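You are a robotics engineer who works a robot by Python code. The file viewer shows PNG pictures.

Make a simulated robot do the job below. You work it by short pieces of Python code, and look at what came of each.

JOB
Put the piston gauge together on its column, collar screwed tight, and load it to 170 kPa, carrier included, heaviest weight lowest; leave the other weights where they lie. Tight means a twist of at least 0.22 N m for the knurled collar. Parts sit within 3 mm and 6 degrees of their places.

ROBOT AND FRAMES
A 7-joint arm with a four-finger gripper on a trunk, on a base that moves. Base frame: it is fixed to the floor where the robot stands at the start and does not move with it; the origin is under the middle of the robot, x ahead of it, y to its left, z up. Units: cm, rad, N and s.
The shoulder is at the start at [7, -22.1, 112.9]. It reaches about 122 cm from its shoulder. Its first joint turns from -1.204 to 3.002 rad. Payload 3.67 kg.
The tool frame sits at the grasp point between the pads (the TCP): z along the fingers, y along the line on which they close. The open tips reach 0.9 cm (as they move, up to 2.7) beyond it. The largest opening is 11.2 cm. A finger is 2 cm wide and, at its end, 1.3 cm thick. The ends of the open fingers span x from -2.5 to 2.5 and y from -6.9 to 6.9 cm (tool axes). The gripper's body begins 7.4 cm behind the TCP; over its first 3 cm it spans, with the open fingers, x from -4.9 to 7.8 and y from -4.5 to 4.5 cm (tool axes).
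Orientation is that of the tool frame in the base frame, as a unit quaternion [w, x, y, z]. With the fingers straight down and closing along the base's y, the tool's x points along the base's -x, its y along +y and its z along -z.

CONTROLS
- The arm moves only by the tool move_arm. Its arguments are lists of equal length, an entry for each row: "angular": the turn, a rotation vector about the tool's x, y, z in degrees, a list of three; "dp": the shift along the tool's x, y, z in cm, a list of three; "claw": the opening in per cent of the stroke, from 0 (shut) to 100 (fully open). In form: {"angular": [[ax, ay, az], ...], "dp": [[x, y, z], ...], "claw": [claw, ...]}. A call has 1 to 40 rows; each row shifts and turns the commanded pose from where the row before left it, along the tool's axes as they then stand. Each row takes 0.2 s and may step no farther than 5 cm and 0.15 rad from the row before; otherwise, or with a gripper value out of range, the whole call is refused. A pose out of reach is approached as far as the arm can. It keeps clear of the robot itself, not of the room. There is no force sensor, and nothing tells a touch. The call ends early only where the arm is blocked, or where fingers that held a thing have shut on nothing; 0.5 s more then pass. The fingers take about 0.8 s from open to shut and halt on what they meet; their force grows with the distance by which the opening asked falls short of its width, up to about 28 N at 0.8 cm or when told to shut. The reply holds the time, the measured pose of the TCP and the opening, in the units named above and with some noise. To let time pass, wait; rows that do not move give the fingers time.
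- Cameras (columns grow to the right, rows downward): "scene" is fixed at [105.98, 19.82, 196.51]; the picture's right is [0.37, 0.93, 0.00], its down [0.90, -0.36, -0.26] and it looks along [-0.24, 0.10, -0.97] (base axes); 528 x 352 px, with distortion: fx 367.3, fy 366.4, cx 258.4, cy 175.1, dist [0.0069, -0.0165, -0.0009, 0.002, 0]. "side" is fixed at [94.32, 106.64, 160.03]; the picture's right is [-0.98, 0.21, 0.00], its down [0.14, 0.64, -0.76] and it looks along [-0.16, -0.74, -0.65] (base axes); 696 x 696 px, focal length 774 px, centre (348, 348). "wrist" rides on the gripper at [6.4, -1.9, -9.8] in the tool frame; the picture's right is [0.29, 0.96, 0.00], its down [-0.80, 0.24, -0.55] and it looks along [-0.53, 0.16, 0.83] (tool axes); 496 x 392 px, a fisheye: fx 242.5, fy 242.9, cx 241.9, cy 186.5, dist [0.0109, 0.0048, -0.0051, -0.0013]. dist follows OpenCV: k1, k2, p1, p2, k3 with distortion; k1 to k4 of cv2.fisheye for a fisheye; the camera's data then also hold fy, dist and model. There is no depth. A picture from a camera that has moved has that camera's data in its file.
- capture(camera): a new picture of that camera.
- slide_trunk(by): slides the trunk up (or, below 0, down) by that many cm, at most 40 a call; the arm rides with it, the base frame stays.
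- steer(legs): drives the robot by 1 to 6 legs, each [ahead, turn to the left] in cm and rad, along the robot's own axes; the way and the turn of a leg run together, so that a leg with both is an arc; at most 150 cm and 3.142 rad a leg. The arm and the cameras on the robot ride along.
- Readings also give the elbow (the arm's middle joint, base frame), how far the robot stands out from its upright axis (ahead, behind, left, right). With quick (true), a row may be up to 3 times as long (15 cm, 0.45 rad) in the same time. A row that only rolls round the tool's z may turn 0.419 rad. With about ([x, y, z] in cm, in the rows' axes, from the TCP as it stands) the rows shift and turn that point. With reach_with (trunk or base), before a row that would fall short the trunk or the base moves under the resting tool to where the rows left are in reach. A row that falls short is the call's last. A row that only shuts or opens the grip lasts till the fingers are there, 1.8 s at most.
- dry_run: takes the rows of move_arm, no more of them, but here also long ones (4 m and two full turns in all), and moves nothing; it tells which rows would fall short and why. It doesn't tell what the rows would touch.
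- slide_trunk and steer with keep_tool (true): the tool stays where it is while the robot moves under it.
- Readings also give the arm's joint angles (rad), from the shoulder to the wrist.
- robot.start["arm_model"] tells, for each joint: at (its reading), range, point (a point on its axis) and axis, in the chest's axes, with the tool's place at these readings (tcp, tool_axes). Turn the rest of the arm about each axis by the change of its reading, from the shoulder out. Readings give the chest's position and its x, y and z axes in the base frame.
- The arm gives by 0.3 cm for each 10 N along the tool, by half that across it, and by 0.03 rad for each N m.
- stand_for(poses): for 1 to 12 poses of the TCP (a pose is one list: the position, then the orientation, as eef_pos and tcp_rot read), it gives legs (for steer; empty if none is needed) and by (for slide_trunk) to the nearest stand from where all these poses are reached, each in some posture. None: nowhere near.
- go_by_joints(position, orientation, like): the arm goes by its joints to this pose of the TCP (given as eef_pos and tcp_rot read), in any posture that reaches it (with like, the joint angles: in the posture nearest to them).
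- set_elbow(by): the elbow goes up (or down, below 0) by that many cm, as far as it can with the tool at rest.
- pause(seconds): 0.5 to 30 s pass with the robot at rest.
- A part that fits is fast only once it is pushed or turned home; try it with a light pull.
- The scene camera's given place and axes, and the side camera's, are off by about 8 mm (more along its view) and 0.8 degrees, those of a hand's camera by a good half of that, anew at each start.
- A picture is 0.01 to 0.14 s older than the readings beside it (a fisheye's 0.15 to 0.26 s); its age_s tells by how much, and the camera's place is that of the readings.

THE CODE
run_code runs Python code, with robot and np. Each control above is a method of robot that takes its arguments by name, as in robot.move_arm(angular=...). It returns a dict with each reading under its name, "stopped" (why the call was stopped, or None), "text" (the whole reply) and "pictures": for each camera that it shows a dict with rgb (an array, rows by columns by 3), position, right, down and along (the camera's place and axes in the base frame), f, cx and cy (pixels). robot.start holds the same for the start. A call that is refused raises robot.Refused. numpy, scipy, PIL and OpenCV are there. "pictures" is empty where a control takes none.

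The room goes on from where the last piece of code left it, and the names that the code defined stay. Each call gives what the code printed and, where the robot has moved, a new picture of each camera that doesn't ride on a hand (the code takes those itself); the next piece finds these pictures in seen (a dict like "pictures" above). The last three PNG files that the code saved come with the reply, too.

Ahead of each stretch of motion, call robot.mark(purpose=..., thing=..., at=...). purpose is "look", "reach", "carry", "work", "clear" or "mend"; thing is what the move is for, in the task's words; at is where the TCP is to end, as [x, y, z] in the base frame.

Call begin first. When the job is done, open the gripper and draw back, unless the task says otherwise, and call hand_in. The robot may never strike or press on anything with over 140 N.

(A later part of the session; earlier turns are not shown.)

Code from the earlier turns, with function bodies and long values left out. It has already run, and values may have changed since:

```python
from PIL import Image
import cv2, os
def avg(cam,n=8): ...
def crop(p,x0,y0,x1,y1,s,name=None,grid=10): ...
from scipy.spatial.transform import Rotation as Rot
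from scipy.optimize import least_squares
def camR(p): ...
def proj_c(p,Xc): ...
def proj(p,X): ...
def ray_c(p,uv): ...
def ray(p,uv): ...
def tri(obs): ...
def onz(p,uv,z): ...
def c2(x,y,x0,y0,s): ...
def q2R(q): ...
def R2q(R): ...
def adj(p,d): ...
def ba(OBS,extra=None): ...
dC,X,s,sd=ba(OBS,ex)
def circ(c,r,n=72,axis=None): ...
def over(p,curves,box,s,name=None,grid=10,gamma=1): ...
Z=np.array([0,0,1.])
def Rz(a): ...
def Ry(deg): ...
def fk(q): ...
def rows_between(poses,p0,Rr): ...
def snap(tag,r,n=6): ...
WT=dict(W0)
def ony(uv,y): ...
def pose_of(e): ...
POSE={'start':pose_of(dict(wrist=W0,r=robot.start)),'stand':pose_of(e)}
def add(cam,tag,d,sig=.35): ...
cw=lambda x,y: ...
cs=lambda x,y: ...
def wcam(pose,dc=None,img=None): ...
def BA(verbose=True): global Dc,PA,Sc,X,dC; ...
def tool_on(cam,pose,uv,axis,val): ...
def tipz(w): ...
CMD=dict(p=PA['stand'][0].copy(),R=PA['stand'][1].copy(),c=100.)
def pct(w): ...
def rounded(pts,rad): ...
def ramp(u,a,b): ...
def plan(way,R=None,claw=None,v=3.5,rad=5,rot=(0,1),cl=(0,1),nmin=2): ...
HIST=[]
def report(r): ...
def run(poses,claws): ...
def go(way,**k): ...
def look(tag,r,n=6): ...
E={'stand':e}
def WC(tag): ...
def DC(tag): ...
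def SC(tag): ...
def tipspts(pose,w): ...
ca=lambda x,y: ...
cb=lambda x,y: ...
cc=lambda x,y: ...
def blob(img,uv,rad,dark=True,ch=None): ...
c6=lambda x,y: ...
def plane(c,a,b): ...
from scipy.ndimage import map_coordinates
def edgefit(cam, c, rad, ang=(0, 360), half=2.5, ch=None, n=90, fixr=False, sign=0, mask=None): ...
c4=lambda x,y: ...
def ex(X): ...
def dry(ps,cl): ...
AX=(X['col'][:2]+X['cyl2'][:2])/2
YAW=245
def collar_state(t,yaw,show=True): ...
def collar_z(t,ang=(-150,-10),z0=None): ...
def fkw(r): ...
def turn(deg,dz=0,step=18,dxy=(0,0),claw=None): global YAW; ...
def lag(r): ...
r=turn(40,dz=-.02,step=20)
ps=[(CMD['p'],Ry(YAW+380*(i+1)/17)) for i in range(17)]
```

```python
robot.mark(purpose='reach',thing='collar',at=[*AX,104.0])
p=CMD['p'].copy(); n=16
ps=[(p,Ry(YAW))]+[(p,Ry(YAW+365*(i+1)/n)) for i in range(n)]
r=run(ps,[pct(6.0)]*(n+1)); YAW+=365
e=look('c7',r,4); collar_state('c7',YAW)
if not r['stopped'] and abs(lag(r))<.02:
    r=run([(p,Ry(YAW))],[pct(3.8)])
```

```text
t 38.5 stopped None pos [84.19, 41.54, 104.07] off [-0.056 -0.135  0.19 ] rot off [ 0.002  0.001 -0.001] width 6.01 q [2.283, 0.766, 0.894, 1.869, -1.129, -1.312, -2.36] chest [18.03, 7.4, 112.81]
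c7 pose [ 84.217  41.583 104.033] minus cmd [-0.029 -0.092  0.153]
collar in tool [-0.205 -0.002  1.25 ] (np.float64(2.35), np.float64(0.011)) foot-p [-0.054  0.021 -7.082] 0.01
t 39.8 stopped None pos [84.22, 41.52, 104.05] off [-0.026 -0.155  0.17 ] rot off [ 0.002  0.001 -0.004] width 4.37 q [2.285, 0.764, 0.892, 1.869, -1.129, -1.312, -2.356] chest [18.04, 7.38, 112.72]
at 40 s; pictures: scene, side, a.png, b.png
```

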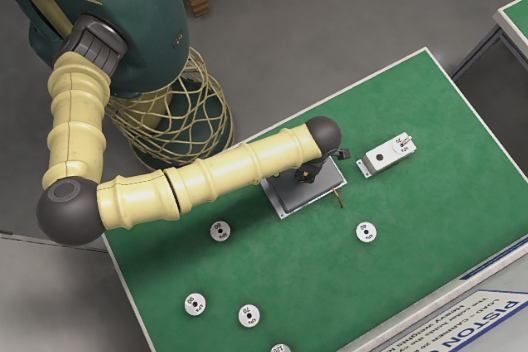

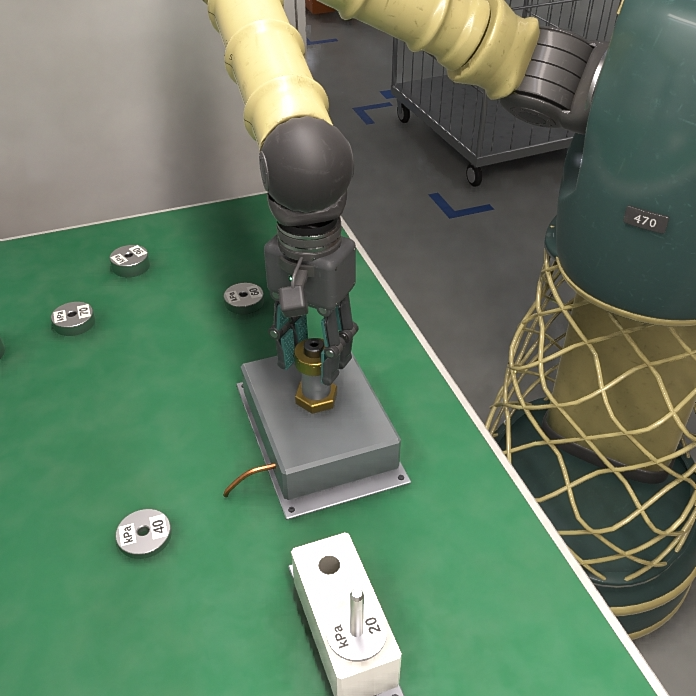

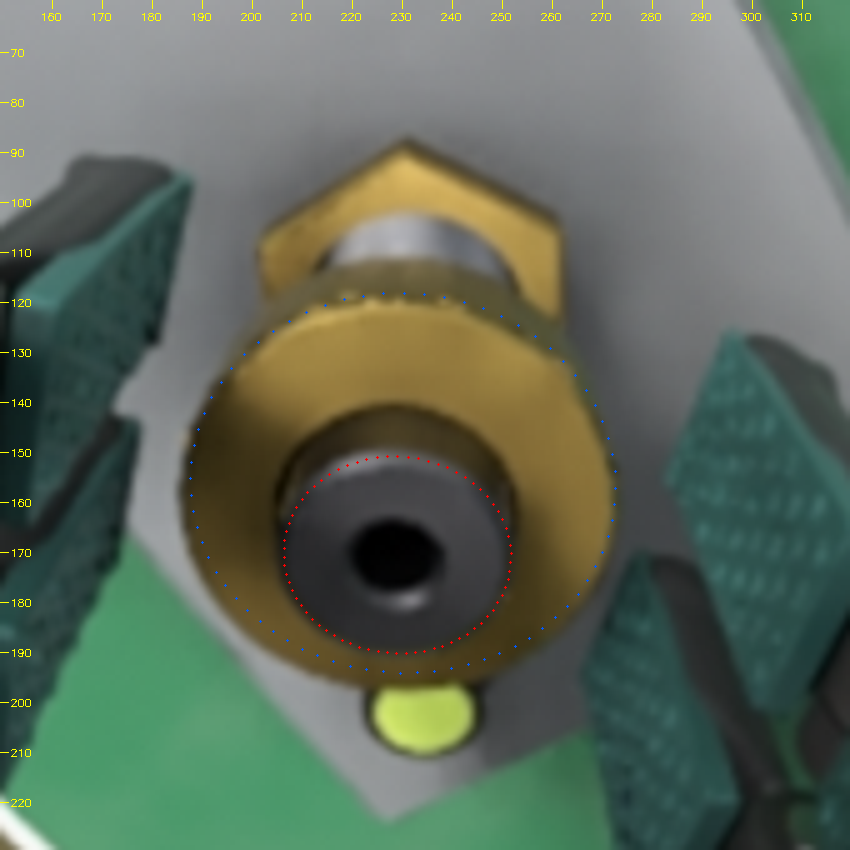

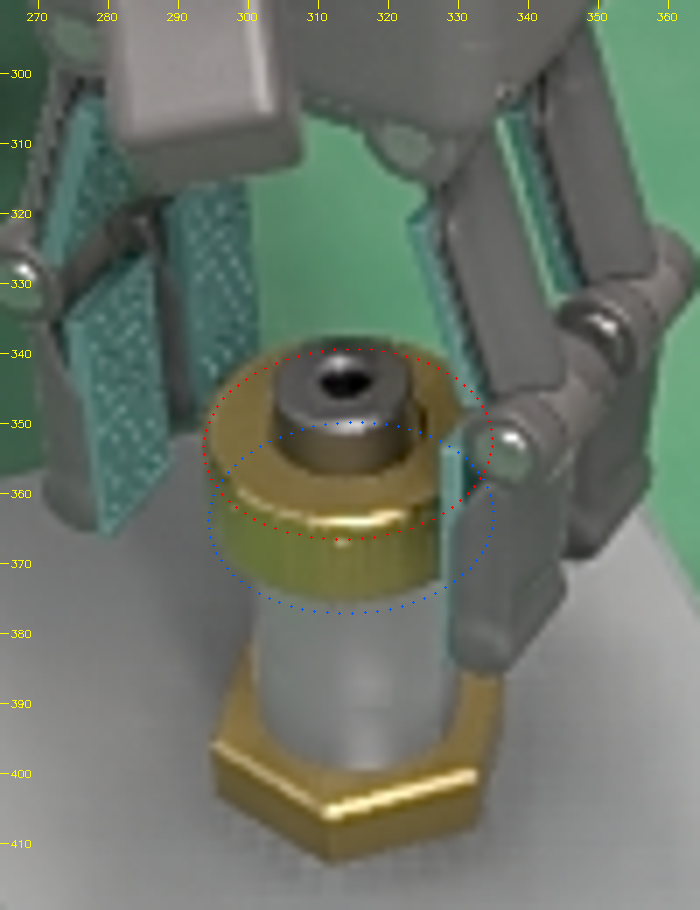

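```python
robot.mark(purpose='work',thing='collar',at=[*AX,103.8])
for i in range(6):
    r=turn(60,dz=-.045,step=20)
    if lag(r)>.011 or r['stopped'] or r['joint angles'][6]>2.0: break
e=look('c8',r,4)
collar_state('c8',YAW); print(YAW,fkw(r)[0],r['elbow'])
```

```text
t 41.0 stopped None pos [84.17, 41.5, 104.02] off [-0.076 -0.175  0.185] rot off [ 0.     0.    -0.006] width 4.37 q [2.375, 0.702, 0.756, 1.871, -1.049, -1.225, -1.351] chest [18.05, 7.38, 112.69]
t 42.1 stopped None pos [84.18, 41.54, 103.85] off [-0.066 -0.135  0.06 ] rot off [ 0.     0.    -0.004] width 4.37 q [2.478, 0.6, 0.585, 1.871, -0.922, -1.105, -0.393] chest [18.05, 7.38, 112.67]
t 43.2 stopped None pos [84.2, 41.53, 103.82] off [-0.046 -0.145  0.075] rot off [ 0.005 -0.002 -0.008] width 4.37 q [2.576, 0.44, 0.386, 1.873, -0.716, -0.956, 0.504] chest [18.03, 7.39, 112.72]
t 44.2 stopped None pos [84.18, 41.52, 103.8] off [-0.066 -0.155  0.1  ] rot off [ 0.002 -0.    -0.008] width 4.37 q [2.637, 0.239, 0.194, 1.871, -0.408, -0.841, 1.306] chest [18.05, 7.36, 112.76]
t 45.2 stopped None pos [84.29, 41.63, 103.69] off [ 0.044 -0.045  0.035] rot off [ 0.002 -0.001 -0.006] width 4.37 q [2.66, 0.019, 0.01, 1.871, -0.033, -0.787, 2.033] chest [17.99, 7.43, 112.77]
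c8 pose [ 84.299  41.647 103.721] minus cmd [ 0.052 -0.028  0.066]
collar in tool [-0.215  0.031  1.25 ] (np.float64(2.36), np.float64(0.01)) foot-p [-0.018  0.014 -6.77 ] 0.008
-70 [ 84.159  41.572 103.768] [58.47, 15.22, 157.12]
at 45 s; pictures: scene, side, a.png, b.png
```

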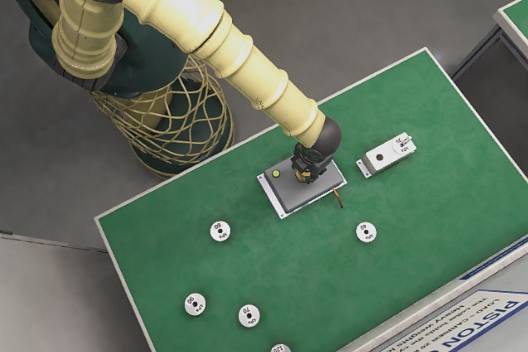

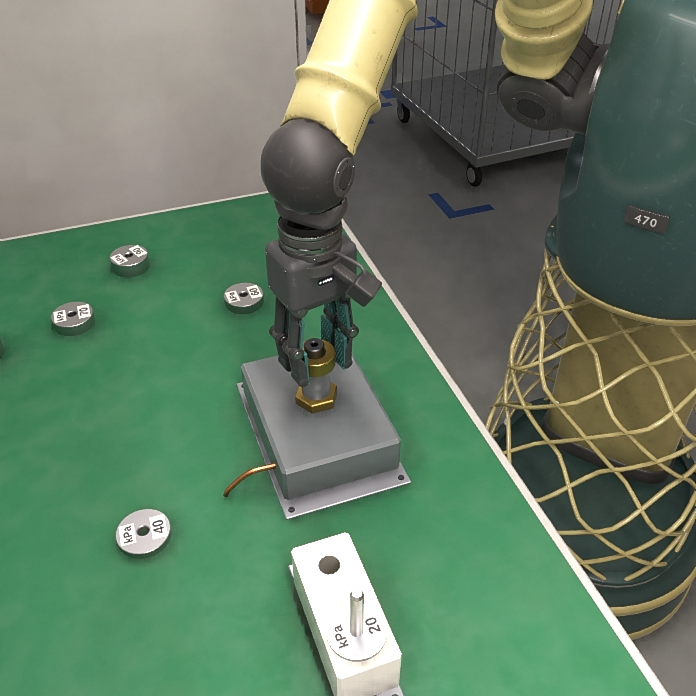

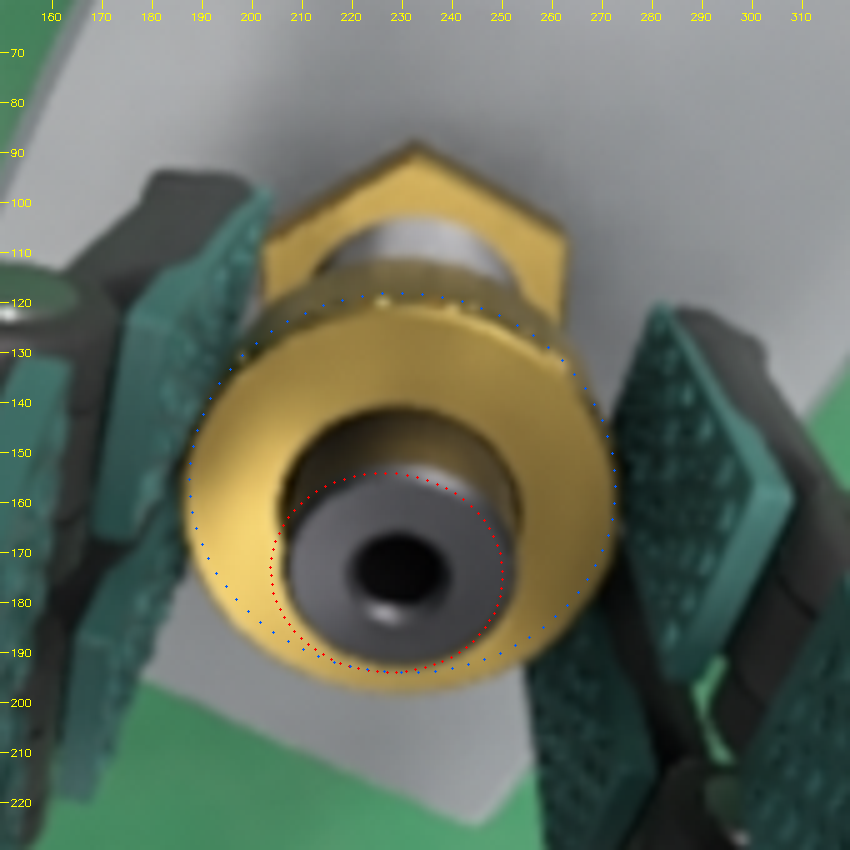

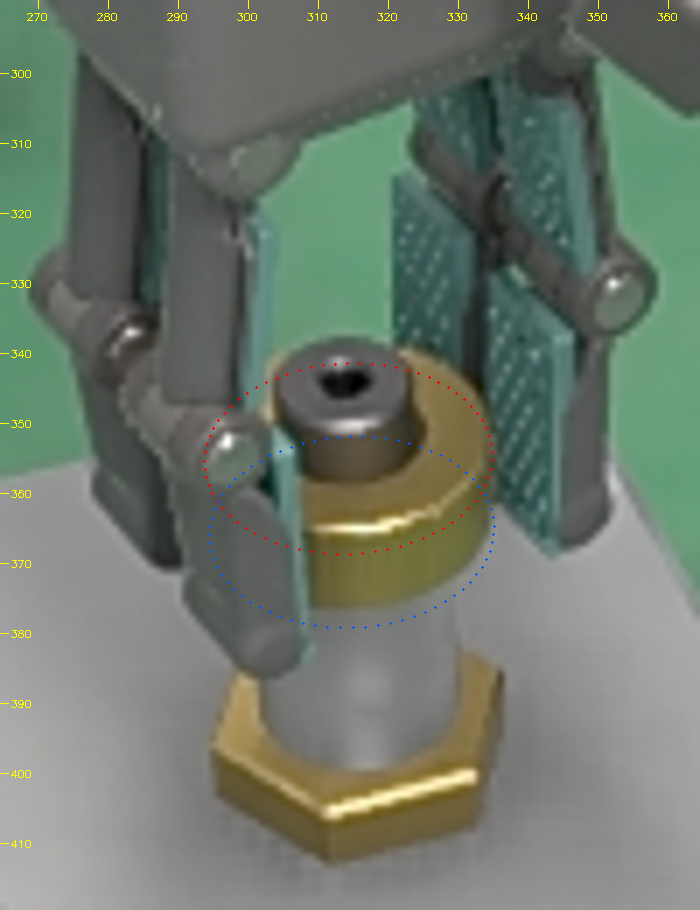

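```python
r=turn(48,dz=-.03,step=20)
e=look('c9',r,4)
def cedge(t):
    im=E[t]['side']['f64'][:,311:318].mean(1); y=np.arange(350,382,.05); yel=map_coordinates((im[:,0]+im[:,1])/2-im[:,2],[y],order=3); g=np.gradient(yel)
    br=np.gradient(map_coordinates(im[:,0],[y],order=3)); m=(y>360)&(y<371); m2=y<361
    return round(y[m2][br[m2].argmax()],2),round(y[m][br[m].argmin()],2),round(y[y>371][g[y>371].argmin()],2)
for t in('c1','c2','c4','c5','c6','c7','c8','c9'): print(t,cedge(t),POSE[t][0][2].round(2))
collar_state('c9',YAW);print(YAW)
```

```text
t 46.2 stopped None pos [84.31, 41.61, 103.7] off [ 0.064 -0.065  0.075] rot off [ 0.002 -0.003 -0.005] width 4.37 q [2.648, -0.164, -0.141, 1.871, 0.29, -0.81, 2.597] chest [18.03, 7.41, 112.78]
c9 pose [ 84.308  41.585 103.771] minus cmd [ 0.062 -0.09   0.146]
c1 (np.float64(356.45), np.float64(363.45), np.float64(374.25)) 104.51
c2 (np.float64(356.45), np.float64(363.55), np.float64(374.25)) 104.48
c4 (np.float64(356.85), np.float64(363.65), np.float64(374.7)) 104.33
c5 (np.float64(357.5), np.float64(364.65), np.float64(375.4)) 104.18
c6 (np.float64(357.55), np.float64(364.65), np.float64(375.35)) 104.15
c7 (np.float64(357.55), np.float64(364.65), np.float64(375.4)) 104.03
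c8 (np.float64(350.0), np.float64(365.65), np.float64(376.45)) 103.72
c9 (np.float64(350.0), np.float64(365.7), np.float64(376.5)) 103.77
collar in tool [-0.198  0.03   1.25 ] (np.float64(2.356), np.float64(0.014)) foot-p [ 0.018 -0.012 -6.819] 0.01
-118
at 46 s; pictures: scene, side, a.png, b.png
```

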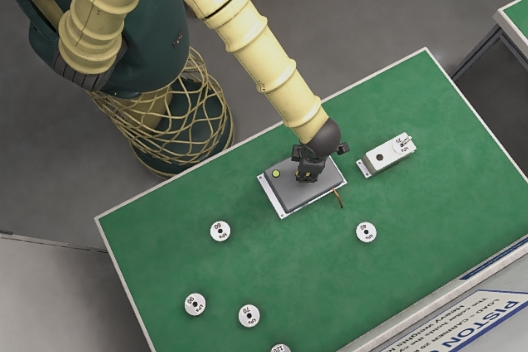

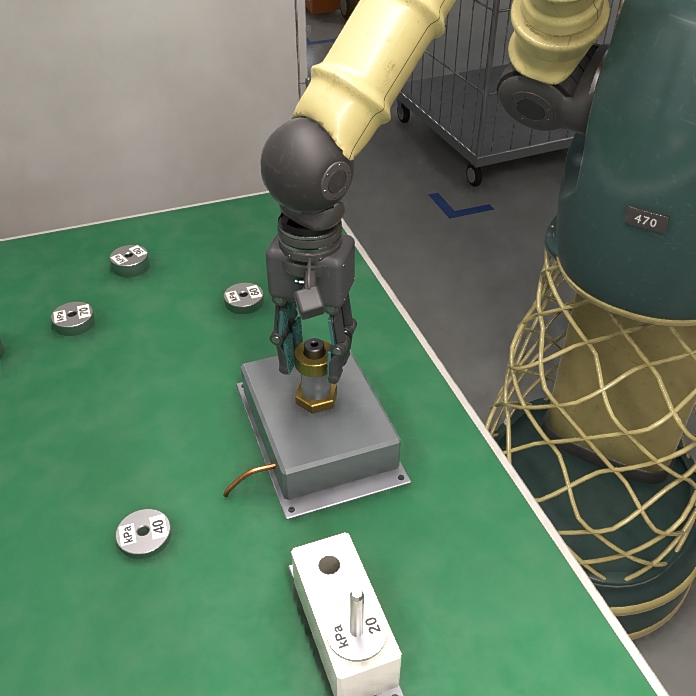

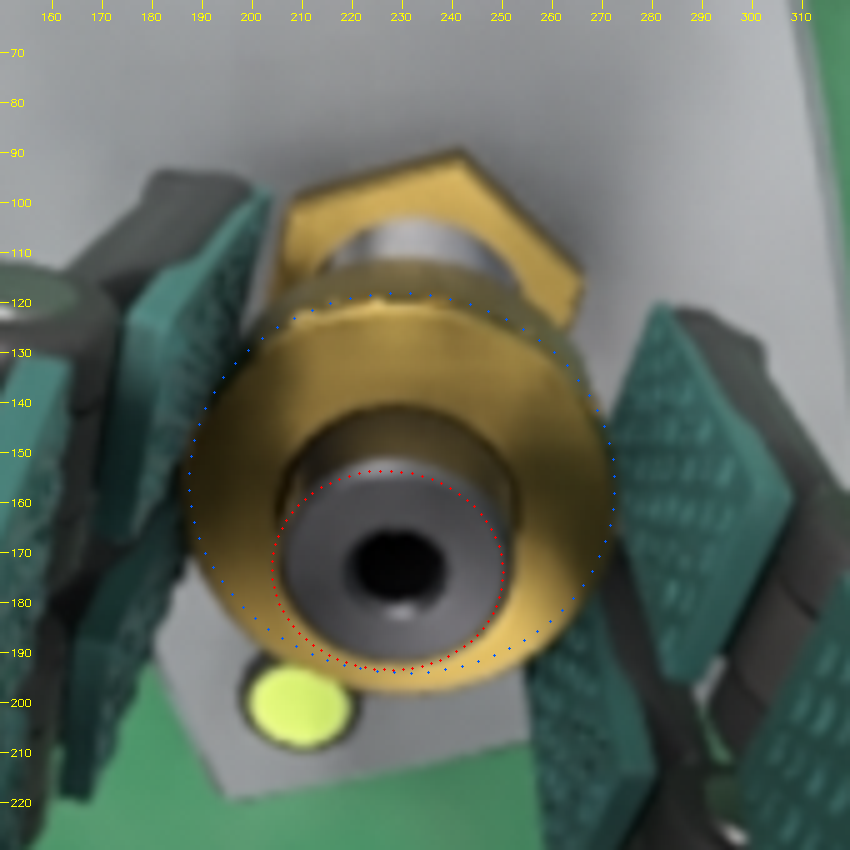

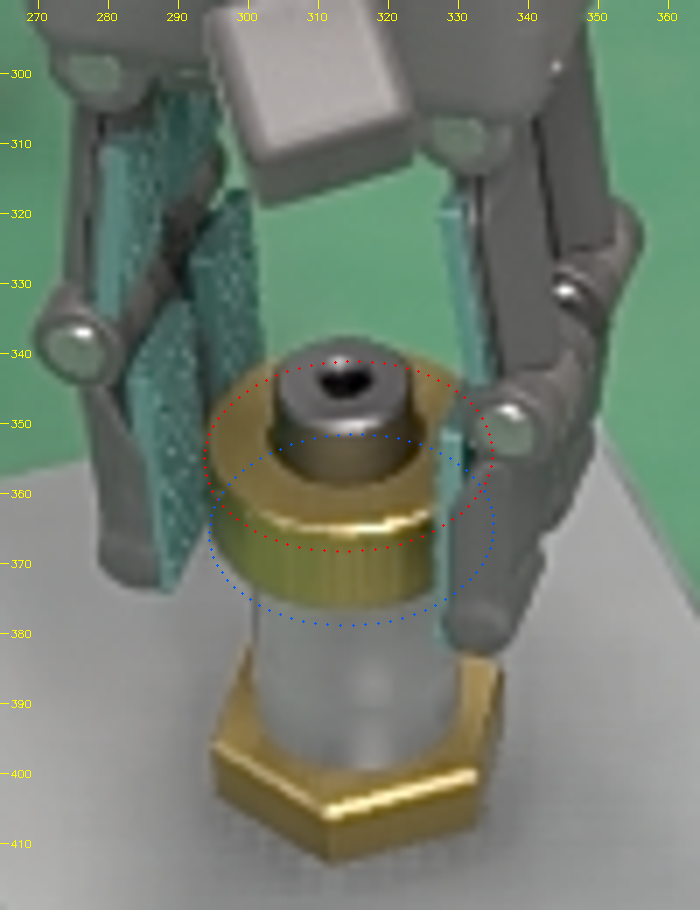

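```python
def rewind(to=235,dz=0):
    global YAW
    robot.mark(purpose='reach',thing='collar',at=[*AX,CMD['p'][2]+.1+dz])
    p=CMD['p'].copy(); n=int(np.ceil((to-YAW)/23))
    ps=[(p,Ry(YAW))]+[(p+Z*dz*(i+1)/n,Ry(YAW+(to-YAW)*(i+1)/n)) for i in range(n)]
    r=run(ps,[pct(5.8)]*(n+1)); YAW=to
    assert not r['stopped'] and abs(lag(r))<.02
    return run([ps[-1]],[pct(3.8)])
def stroke(step=72,n=5):
    robot.mark(purpose='work',thing='collar',at=[*AX,CMD['p'][2]-.05])
    for i in range(n):
        r=turn(step,dz=-.16*step/360,step=19)
        if lag(r)>.006 or r['stopped']: break
    return r
rewind(238,.12); r=stroke()
e=look('c10',r,4)
collar_state('c10',YAW); print(YAW,cedge('c10'))
```

```text
t 50.3 stopped None pos [84.11, 41.52, 103.86] off [-0.136 -0.155  0.115] rot off [ 0.001 -0.002  0.005] width 5.8 q [2.26, 0.778, 0.925, 1.873, -1.148, -1.33, -2.491] chest [18.03, 7.43, 112.91]
t 51.0 stopped None pos [84.21, 41.58, 103.96] off [-0.036 -0.095  0.215] rot off [ 0.004 -0.003 -0.004] width 4.34 q [2.262, 0.778, 0.923, 1.871, -1.147, -1.33, -2.485] chest [18.02, 7.42, 112.91]
t 52.2 stopped None pos [84.2, 41.6, 103.92] off [-0.046 -0.075  0.207] rot off [ 0.002 -0.002 -0.   ] width 4.34 q [2.381, 0.698, 0.745, 1.871, -1.045, -1.216, -1.29] chest [18.01, 7.44, 112.9]
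t 53.5 stopped None pos [84.14, 41.57, 103.99] off [-0.106 -0.105  0.309] rot off [ 0.003  0.    -0.008] width 4.34 q [2.505, 0.569, 0.539, 1.871, -0.881, -1.07, -0.14] chest [18.05, 7.2, 112.75]
t 54.6 stopped None pos [84.25, 41.54, 103.9] off [ 0.004 -0.135  0.251] rot off [ 0.    -0.002 -0.006] width 4.34 q [2.604, 0.363, 0.309, 1.871, -0.604, -0.908, 0.902] chest [17.97, 7.42, 112.94]
t 55.8 stopped None pos [84.24, 41.54, 103.85] off [-0.006 -0.135  0.233] rot off [ 0.     0.    -0.007] width 4.34 q [2.656, 0.108, 0.082, 1.871, -0.187, -0.798, 1.815] chest [17.97, 7.44, 112.91]
t 57.0 stopped None pos [84.26, 41.58, 103.85] off [ 0.014 -0.095  0.265] rot off [ 0.     0.    -0.009] width 4.34 q [2.646, -0.168, -0.143, 1.869, 0.295, -0.815, 2.667] chest [18.0, 7.42, 112.96]
c10 pose [ 84.218  41.543 103.832] minus cmd [-0.028 -0.132  0.247]
collar in tool [-0.058  0.009  1.25 ] (np.float64(2.298), np.float64(0.012)) foot-p [ 0.001 -0.001 -6.88 ] 0.01
-122 (np.float64(350.0), np.float64(367.55), np.float64(378.05))
at 57 s; pictures: scene, side, a.png, b.png
```

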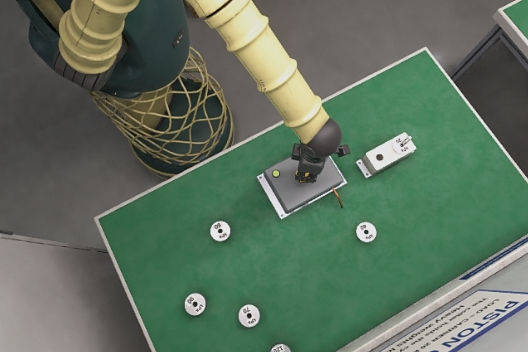

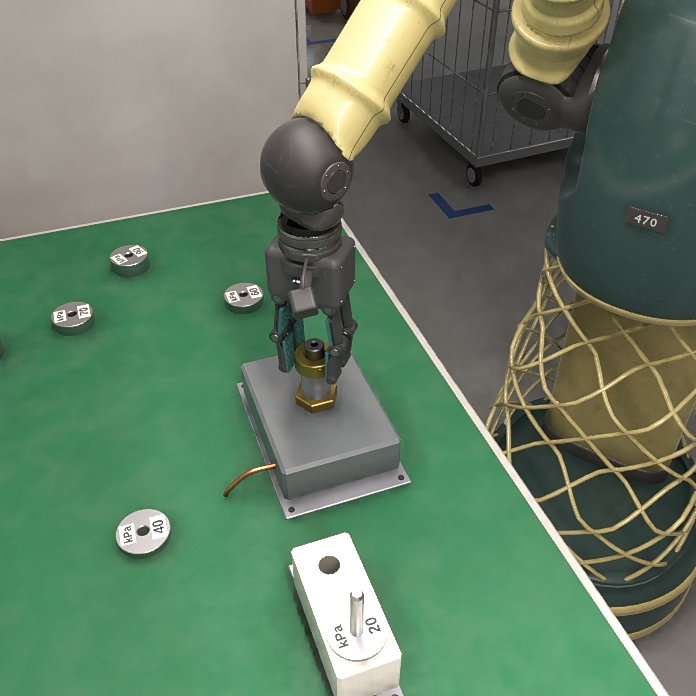

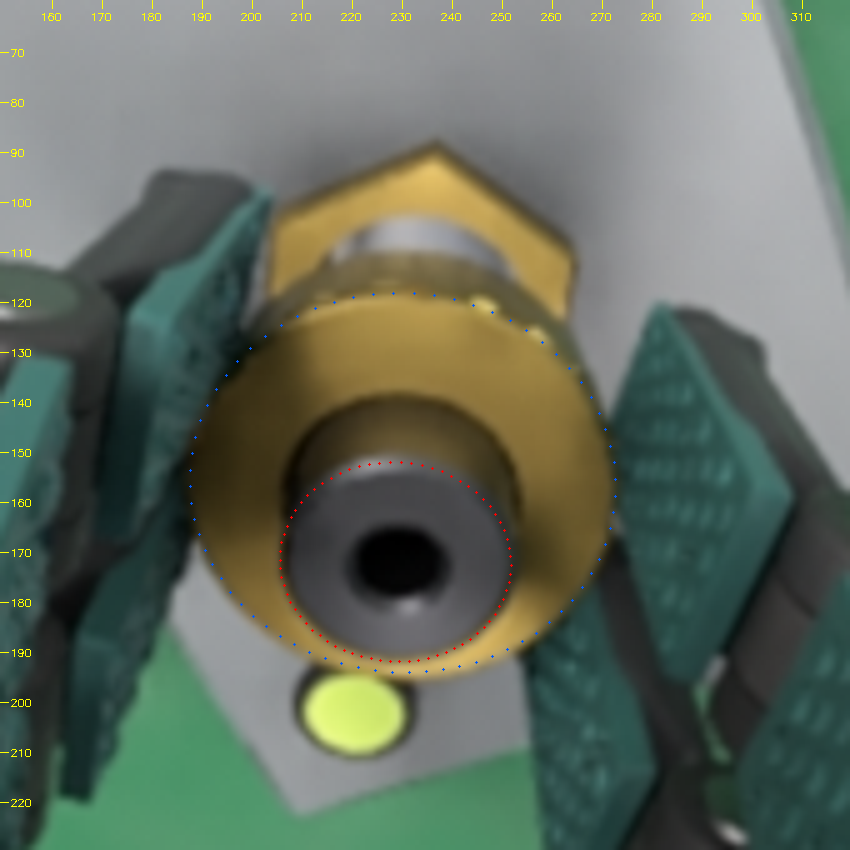

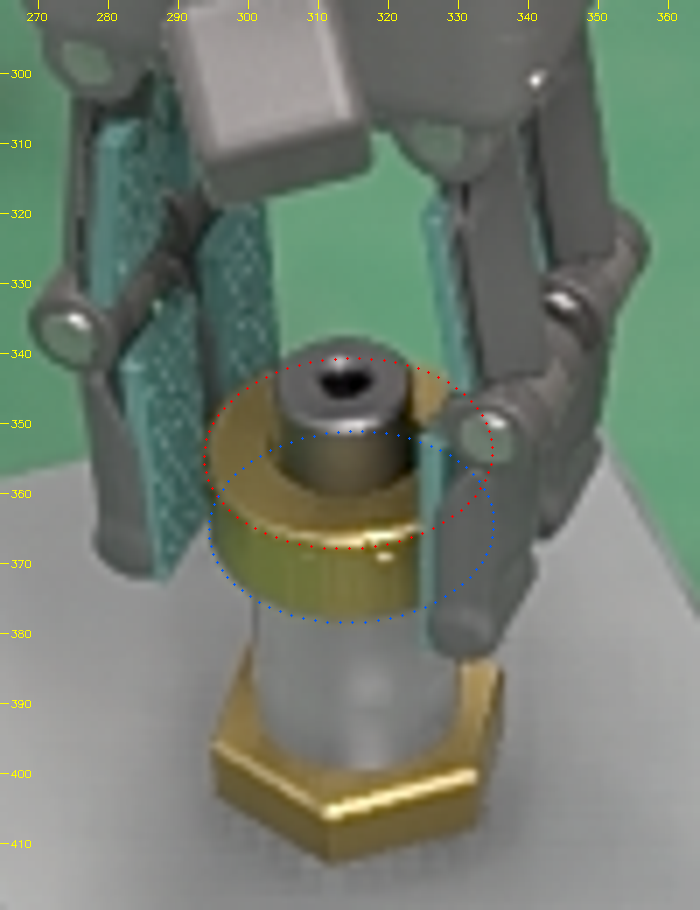

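```python
rewind(238,-.1); r=stroke(60,6)
e=look('c11',r,4)
collar_state('c11',YAW); print(YAW,cedge('c11'))
```

```text
t 61.1 stopped None pos [84.14, 41.56, 103.77] off [-0.106 -0.115  0.285] rot off [ 0.003 -0.001  0.003] width 5.81 q [2.255, 0.78, 0.929, 1.873, -1.152, -1.33, -2.491] chest [17.98, 7.39, 112.9]
t 61.8 stopped None pos [84.19, 41.52, 103.75] off [-0.056 -0.155  0.265] rot off [ 0.001 -0.002 -0.006] width 4.32 q [2.257, 0.78, 0.925, 1.873, -1.152, -1.328, -2.48] chest [18.0, 7.38, 112.9]
t 63.2 stopped None pos [84.01, 41.63, 103.69] off [-0.236 -0.045  0.232] rot off [-0.004  0.    -0.001] width 4.46 q [2.342, 0.723, 0.798, 1.873, -1.08, -1.251, -1.478] chest [17.98, 7.39, 112.96]
t 64.4 stopped None pos [84.05, 41.68, 103.67] off [-0.196  0.005  0.238] rot off [-0.    -0.004  0.003] width 4.46 q [2.445, 0.632, 0.635, 1.873, -0.969, -1.138, -0.506] chest [18.07, 7.26, 112.91]
t 65.8 stopped None pos [84.24, 41.68, 103.59] off [-0.006  0.005  0.185] rot off [ 0.003 -0.001  0.009] width 4.46 q [2.546, 0.489, 0.442, 1.871, -0.782, -0.997, 0.401] chest [18.07, 7.26, 112.91]
c11 pose [ 84.217  41.665 103.515] minus cmd [-0.029 -0.01   0.11 ]
collar in tool [-0.169  0.021  1.25 ] (np.float64(2.358), np.float64(0.014)) foot-p [-0.017 -0.095 -6.564] 0.009
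58 (np.float64(350.0), np.float64(367.55), np.float64(378.05))
at 66 s; pictures: scene, side, a.png, b.png
```

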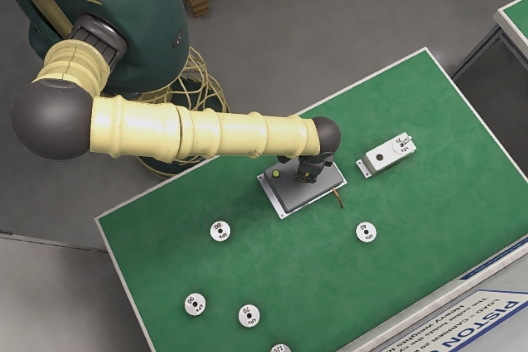

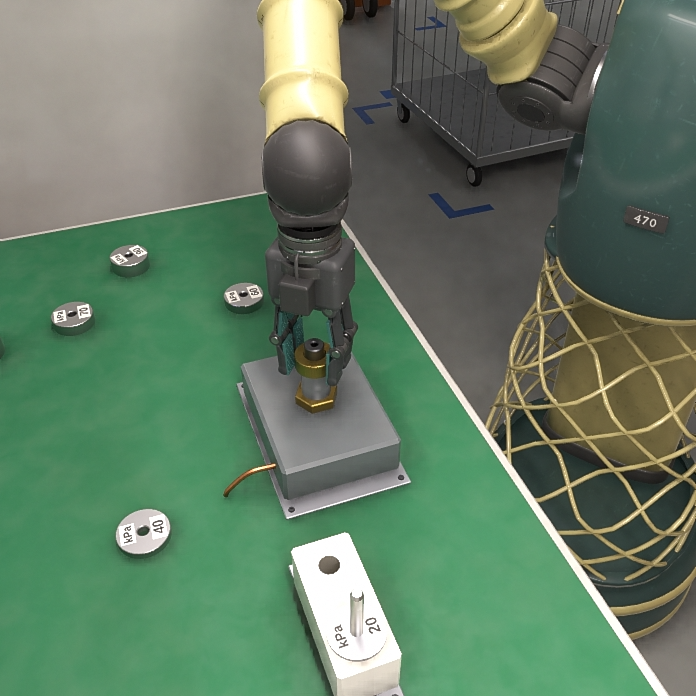

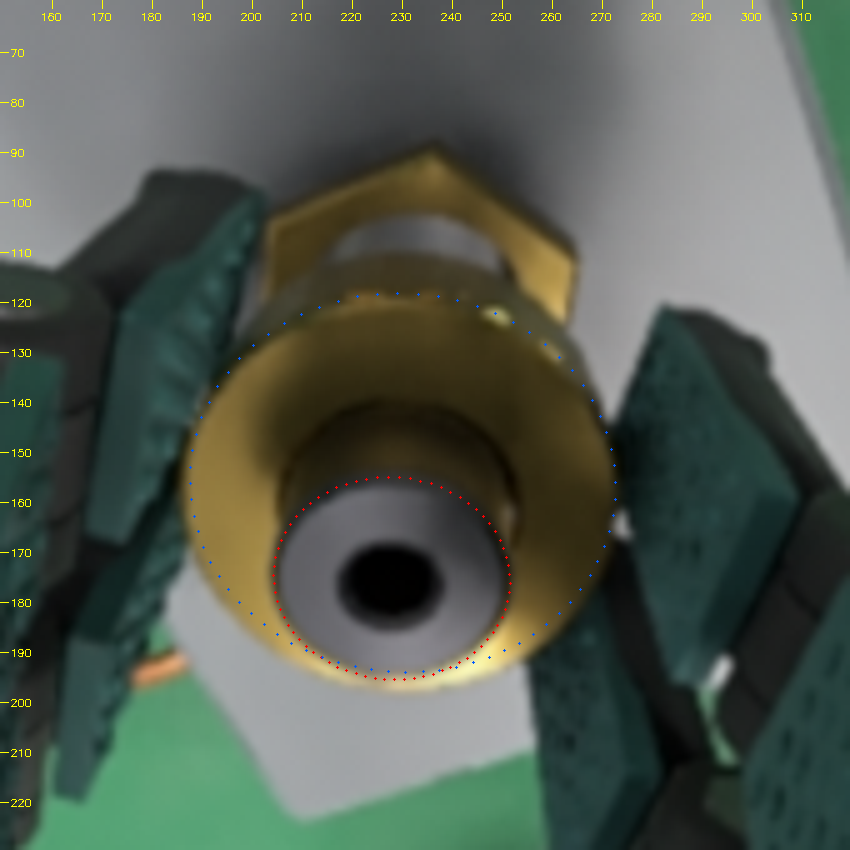

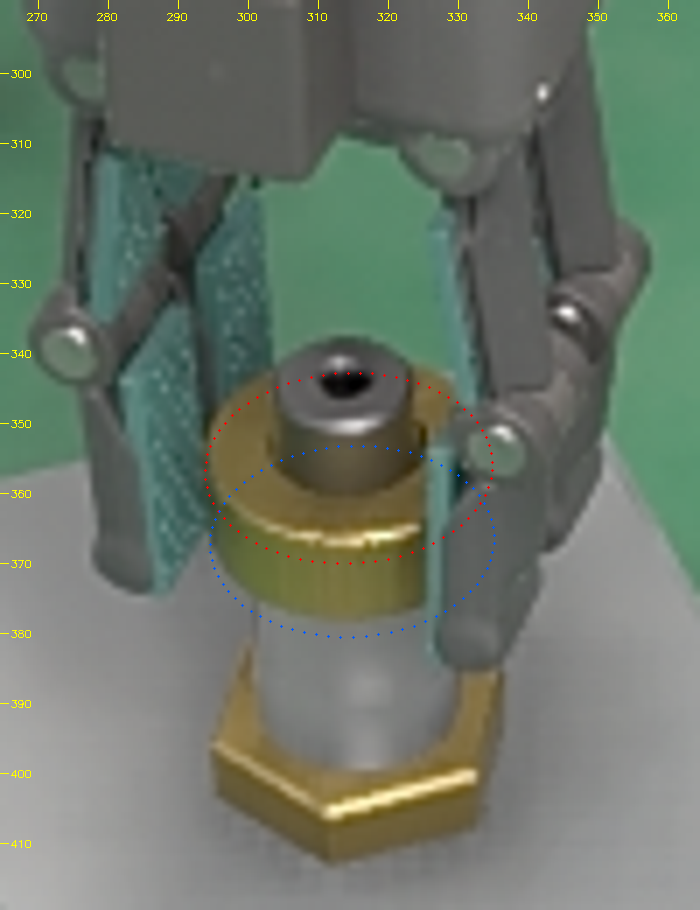

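```python
robot.mark(purpose='work',thing='collar',at=[*AX,103.55])
p=CMD['p'].copy()
ps=[(p,Ry(YAW))]+[(p,Ry(YAW-4*(i+1))) for i in range(3)]
r=run(ps,[0]*4); YAW-=12
e=look('c12',r,8)
robot.mark(purpose='clear',thing='collar',at=[*AX,103.55])
r=run([ps[-1]],[pct(5.8)])
e=look('c13',r,8)
def relrot(ta,tb):
    A=cv2.cvtColor(E[ta]['wrist']['rgb'],cv2.COLOR_RGB2GRAY);B=cv2.cvtColor(E[tb]['wrist']['rgb'],cv2.COLOR_RGB2GRAY)
    B=np.clip(B*(A[:80].mean()/B[:80].mean()),0,255).astype(np.uint8)
    m=np.zeros_like(A); cv2.circle(m,(242,186),245,255,-1); m[85:,90:385]=0; m[205:,:390]=0; m[275:]=0
    pa=cv2.goodFeaturesToTrack(A,60,.02,6,mask=m); pb,st,_=cv2.calcOpticalFlowPyrLK(A,B,pa,None,winSize=(13,13),maxLevel=1)
    cam=adj(WT,dC[2]); da=ray(cam,pa.reshape(-1,2)); db=ray(cam,pb.reshape(-1,2))
    s=least_squares(lambda v:(Rot.from_rotvec(v).apply(db)-da).ravel(),np.zeros(3),loss='cauchy',f_scale=.001)
    return s.x,np.median(np.abs(s.fun)),len(pa)
print(relrot('c12','c13'))
Image.fromarray(np.vstack([crop(E[t]['wrist'],0,0,496,290,2,None,0) for t in('c12','c13')])).save('a.png')
print(cedge('c12'),cedge('c13'))
```

```text
t 67.0 stopped None pos [84.27, 41.68, 103.6] off [0.024 0.005 0.195] rot off [-0.001 -0.007 -0.002] width 4.34 q [2.564, 0.45, 0.401, 1.871, -0.738, -0.967, 0.586] chest [18.02, 7.26, 112.96]
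c12 pose [ 84.312  41.702 103.548] minus cmd [0.065 0.027 0.143]
t 68.4 stopped None pos [84.2, 41.73, 103.6] off [-0.046  0.055  0.195] rot off [ 0.002  0.001 -0.004] width 5.83 q [2.56, 0.456, 0.405, 1.869, -0.733, -0.969, 0.581] chest [18.03, 7.27, 112.96]
c13 pose [ 84.181  41.714 103.601] minus cmd [-0.065  0.039  0.196]
(array([-0.012,  0.013,  0.014]), np.float64(0.004890412774133046), 31)
(np.float64(350.0), np.float64(367.6), np.float64(378.15)) (np.float64(350.0), np.float64(367.6), np.float64(378.1))
at 68 s; pictures: scene, side, a.png
```

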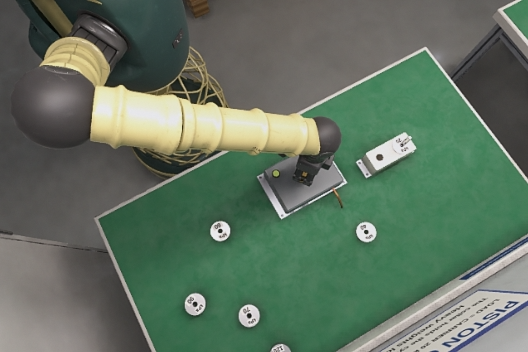

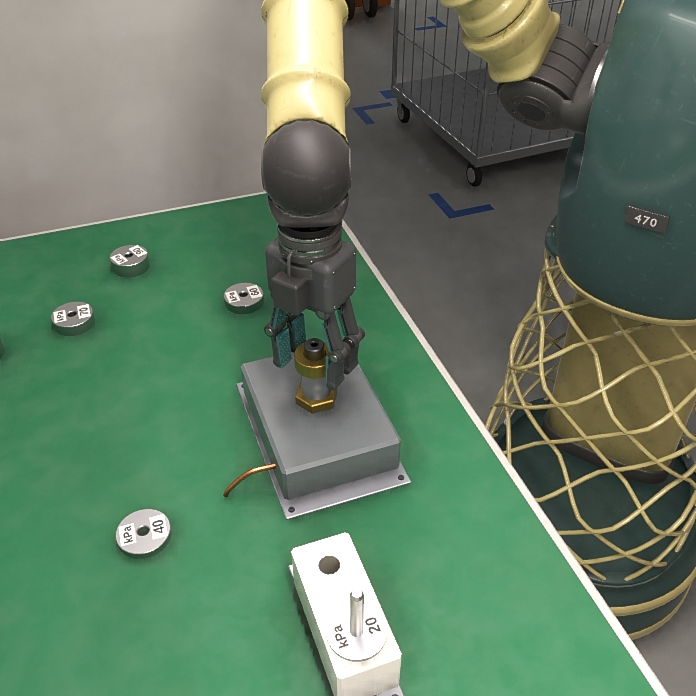

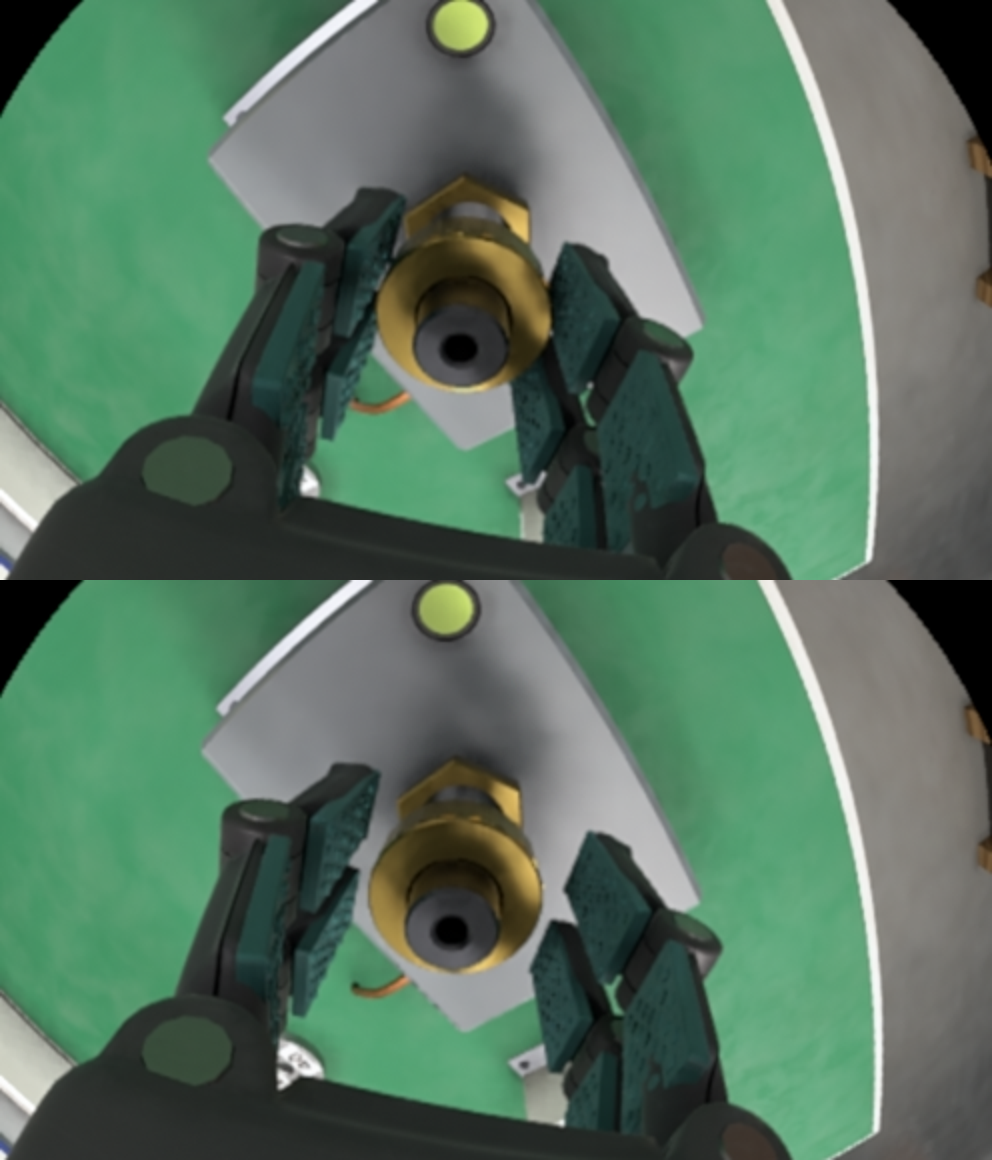

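```python
ts=('c9','c10','c11','c12','c13')
def enh(t):
    a=E[t]['side']['f64'][358:382,294:330]; ref=E[t]['side']['f64'][420:440,300:360].mean()
    return np.clip((a*150/ref-40)*1.9,0,255).astype(np.uint8)
Image.fromarray(np.vstack([np.array(Image.fromarray(enh(t)).resize((36*16,24*10),Image.NEAREST)) for t in ts])).save('a.png')
for t in ts:
    a=E[t]['side']['f64'][370:375,303:323,:2].mean((0,2)); from scipy.ndimage import gaussian_filter1d
    print(t,np.round((a/gaussian_filter1d(a,2)-1)*100).astype(int), E[t]['side']['age_s'],E[t]['wrist']['age_s'])
for cp,cR,rr in HIST[-26:]:
    B=fkw(rr)[1]; print(rr['time'],rr['width'],Rot.from_matrix(B@cR.T).as_rotvec(),Rot.from_matrix(q2R(rr['tcp_rot'])@cR.T).as_rotvec(),rr['robot x, y, heading'])
```

```text
c9 [ -2  -3  -1   5  -1  -2  -2  -1   3  -2   3   3  -1   5  -1   1   1  -1   4 -10] 0.039 0.169
c10 [-2 -2  0  4 -1 -1 -2 -2  3 -2  3  3  0  3  1 -1  2 -1  0 -9] 0.05 0.18
c11 [ -3  -2   4   0   0  -1   0   2  -2   3   2  -1   2   0   1   1   1   5  -2 -12] 0.042 0.172
c12 [ -2   0   2   0   0  -1   0   3   3   2   3   1  -1  -3 -12 -16  26   9 -11  -5] 0.043 0.174
c13 [-2 -1  4  0 -1 -3 -1  1  3  1  1 -3  3  0  3  2  2  1  0 -9] 0.045 0.175
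30.7 4.33 [ 0.001 -0.002 -0.   ] [ 0.001 -0.002  0.001] [18.02, 7.67, 0.783]
32.0 4.33 [ 0.006 -0.001  0.004] [ 0.006 -0.001  0.002] [18.02, 7.67, 0.783]
33.4 4.33 [ 0.001 -0.002  0.005] [ 0.001 -0.001  0.007] [18.02, 7.67, 0.783]
34.4 4.33 [-0.001 -0.003 -0.004] [-0.002 -0.005 -0.006] [18.02, 7.67, 0.783]
38.5 6.01 [ 0.002 -0.001  0.001] [ 0.002  0.001 -0.001] [18.02, 7.67, 0.783]
39.8 4.37 [ 0.001 -0.002 -0.002] [ 0.002  0.001 -0.004] [18.02, 7.67, 0.783]
41.0 4.37 [-0.001 -0.001 -0.006] [ 0.     0.    -0.006] [18.02, 7.67, 0.783]
42.1 4.37 [ 0.001 -0.001 -0.003] [ 0.     0.    -0.004] [18.02, 7.67, 0.783]
43.2 4.37 [ 0.005 -0.005 -0.007] [ 0.005 -0.002 -0.008] [18.02, 7.67, 0.783]
44.2 4.37 [ 0.001  0.002 -0.009] [ 0.002 -0.    -0.008] [18.02, 7.67, 0.783]
45.2 4.37 [ 0.    -0.003 -0.005] [ 0.002 -0.001 -0.006] [18.02, 7.67, 0.781]
46.2 4.37 [ 0.002 -0.005 -0.005] [ 0.002 -0.003 -0.005] [18.02, 7.66, 0.783]
50.3 5.8 [ 0.001 -0.001  0.006] [ 0.001 -0.002  0.005] [18.02, 7.66, 0.783]
51.0 4.34 [ 0.001 -0.002 -0.003] [ 0.004 -0.003 -0.004] [18.02, 7.67, 0.783]
52.2 4.34 [ 0.001 -0.003 -0.002] [ 0.002 -0.002 -0.   ] [18.02, 7.67, 0.783]
53.5 4.34 [ 0.006 -0.003 -0.008] [ 0.003  0.    -0.008] [18.02, 7.67, 0.783]
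54.6 4.34 [-0.    -0.002 -0.004] [ 0.    -0.002 -0.006] [18.02, 7.67, 0.783]
55.8 4.34 [ 0.001 -0.001 -0.006] [ 0.     0.    -0.007] [18.02, 7.67, 0.783]
57.0 4.34 [-0.001 -0.002 -0.008] [ 0.     0.    -0.009] [18.02, 7.66, 0.783]
61.1 5.81 [ 0.002 -0.001  0.007] [ 0.003 -0.001  0.003] [18.02, 7.66, 0.783]
61.8 4.32 [ 0.002 -0.002 -0.006] [ 0.001 -0.002 -0.006] [18.02, 7.67, 0.783]
63.2 4.46 [-0.004 -0.001  0.001] [-0.004  0.    -0.001] [18.02, 7.66, 0.783]
64.4 4.46 [-0.001 -0.004  0.004] [-0.    -0.004  0.003] [18.02, 7.67, 0.783]
65.8 4.46 [ 0.001 -0.001  0.007] [ 0.003 -0.001  0.009] [18.02, 7.66, 0.783]
67.0 4.34 [-0.001 -0.007 -0.002] [-0.001 -0.007 -0.002] [18.02, 7.66, 0.781]
68.4 5.83 [ 0.003  0.003 -0.001] [ 0.002  0.001 -0.004] [18.02, 7.66, 0.783]
at 68 s; pictures: a.png
```

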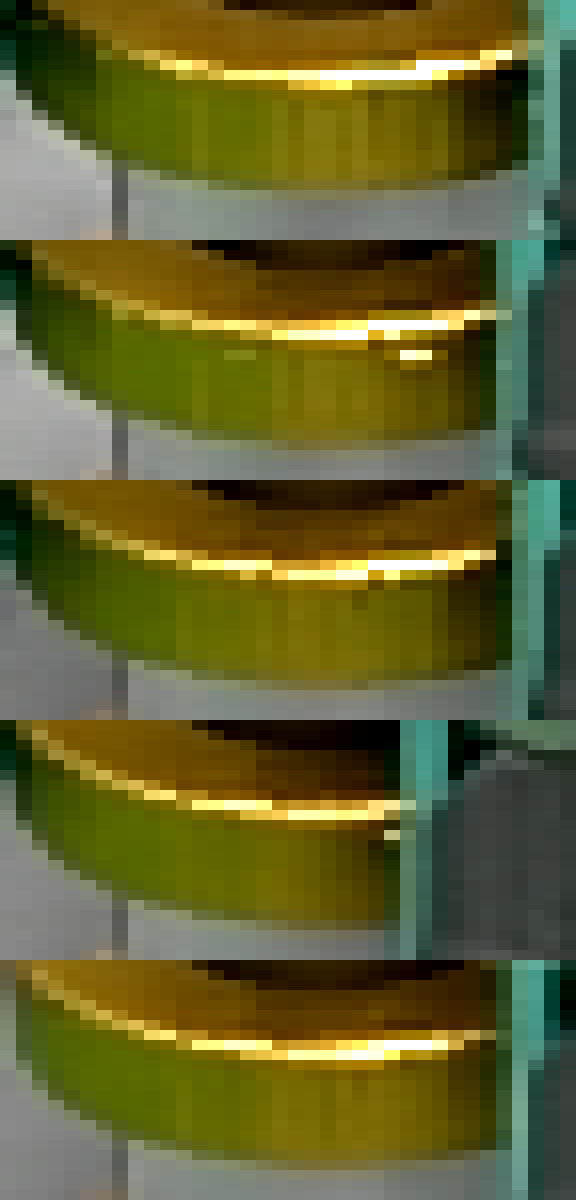

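```python
robot.mark(purpose='work',thing='collar',at=[*AX,103.55])
r=run([(CMD['p'].copy(),Ry(YAW))],[0]); L=[lag(r)]
for i in range(8):
    r=turn(3.0); L.append(lag(r))
    if r['stopped'] or (len(L)>2 and min(L[-2:])>.011): break
print(np.array(L))
e=look('c14',r,6); print(cedge('c14'),YAW)
```

```text
t 69.5 stopped None pos [84.28, 41.67, 103.57] off [ 0.034 -0.005  0.165] rot off [ 0.     0.004 -0.004] width 4.36 q [2.56, 0.456, 0.403, 1.869, -0.731, -0.969, 0.581] chest [18.04, 7.25, 112.96]
t 70.1 stopped None pos [84.23, 41.64, 103.57] off [-0.016 -0.035  0.165] rot off [0.002 0.005 0.012] width 4.36 q [2.564, 0.447, 0.394, 1.869, -0.721, -0.963, 0.613] chest [18.03, 7.23, 112.96]
t 70.6 stopped None pos [84.24, 41.65, 103.56] off [-0.006 -0.025  0.155] rot off [-0.001  0.004  0.011] width 4.31 q [2.569, 0.436, 0.382, 1.868, -0.705, -0.958, 0.653] chest [18.02, 7.25, 112.96]
t 71.1 stopped None pos [84.24, 41.65, 103.54] off [-0.006 -0.025  0.135] rot off [-0.003  0.001  0.008] width 4.31 q [2.573, 0.428, 0.374, 1.869, -0.696, -0.951, 0.698] chest [18.03, 7.27, 112.95]
t 71.6 stopped None pos [84.2, 41.59, 103.53] off [-0.046 -0.085  0.125] rot off [-0.002  0.001  0.014] width 4.35 q [2.576, 0.419, 0.365, 1.869, -0.682, -0.942, 0.738] chest [18.03, 7.27, 112.96]
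t 72.0 stopped None pos [84.19, 41.59, 103.51] off [-0.056 -0.085  0.105] rot off [-0.002 -0.001  0.018] width 4.35 q [2.581, 0.408, 0.354, 1.871, -0.67, -0.934, 0.775] chest [18.07, 7.26, 112.95]
[-0.004  0.012  0.011  0.008  0.014  0.018]
c14 pose [ 84.291  41.599 103.453] minus cmd [ 0.045 -0.076  0.048]
(np.float64(355.4), np.float64(367.7), np.float64(377.65)) 31.0
at 72 s; pictures: scene, side
```

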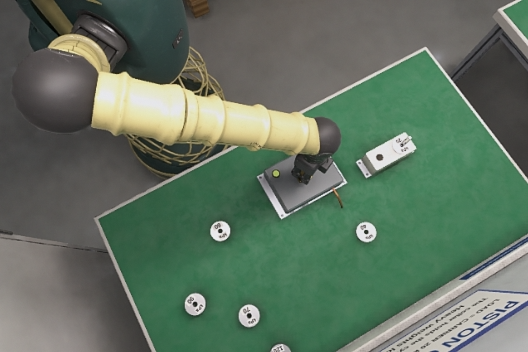

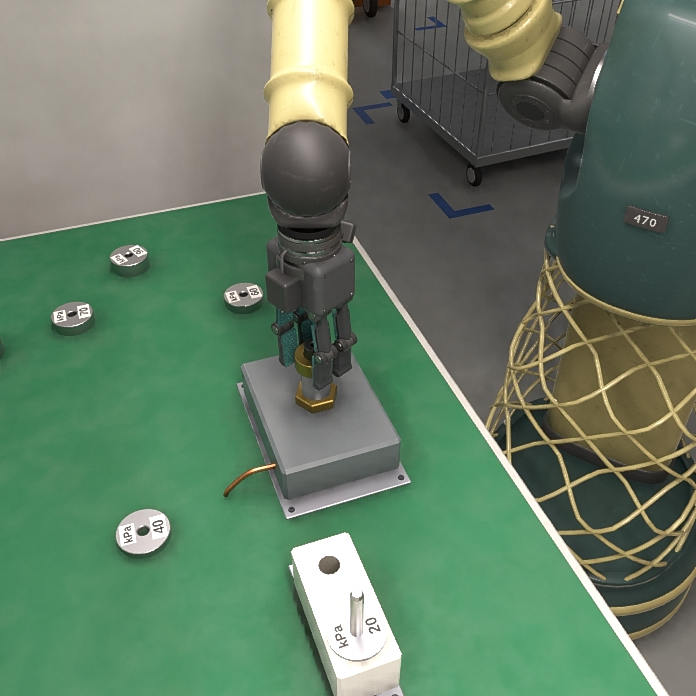

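```python
robot.mark(purpose='clear',thing='collar',at=[*AX,108])
r=run([(CMD['p'].copy(),Ry(YAW))],[pct(5.8)]); print('lag after letting go',lag(r))
e=look('c15',r,6)
if L[-1]-lag(r)>.009:
    OFF=np.array([-.03,-.12,.12]); YAW=81
    stem=(X['stemtop'][:2]*2+X['stembase'][:2])/3
    tgt=np.r_[stem,105.6]+Ry(YAW)@[1.5,0,0]
    robot.mark(purpose='reach',thing='piston with carrier',at=[*tgt[:2],101.2])
    r=go([np.r_[CMD['p'][:2],109.5],tgt-OFF+Z*3,tgt-OFF],R=Ry(YAW),claw=pct(3.6),rad=[2.5,3],v=3,rot=(.13,.9),cl=(.25,.8))
    e=look('hp',r)
    cur=[circ(X['stemtop'],.45),circ(X['stembase'],2.7),np.array([X[k] for k in X if k[0]!='T'])]
    over(WC('hp'),cur,(130,0,340,250),5,'a.png',20)
    over(DC('hp'),cur,(290,520,420,696),6,'b.png');
```

```text
t 72.6 stopped None pos [83.99, 41.59, 103.51] off [-0.256 -0.085  0.105] rot off [-0.002  0.001 -0.001] width 5.79 q [2.583, 0.403, 0.353, 1.873, -0.665, -0.932, 0.791] chest [18.05, 7.26, 112.96]
lag after letting go -0.0006567345728083361
c15 pose [ 84.069  41.617 103.559] minus cmd [-0.177 -0.058  0.154]
t 76.0 stopped None pos [86.07, 70.31, 105.63] off [ 0.045 -0.007  0.15 ] rot off [ 0.002  0.001 -0.001] width 3.69 q [2.143, 0.138, 0.717, 1.107, -0.688, -1.285, -0.054] chest [18.03, 7.51, 112.95]
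hp pose [ 86.072  70.373 105.622] minus cmd [0.047 0.056 0.142]
at 76 s; pictures: scene, side, a.png, b.png
```

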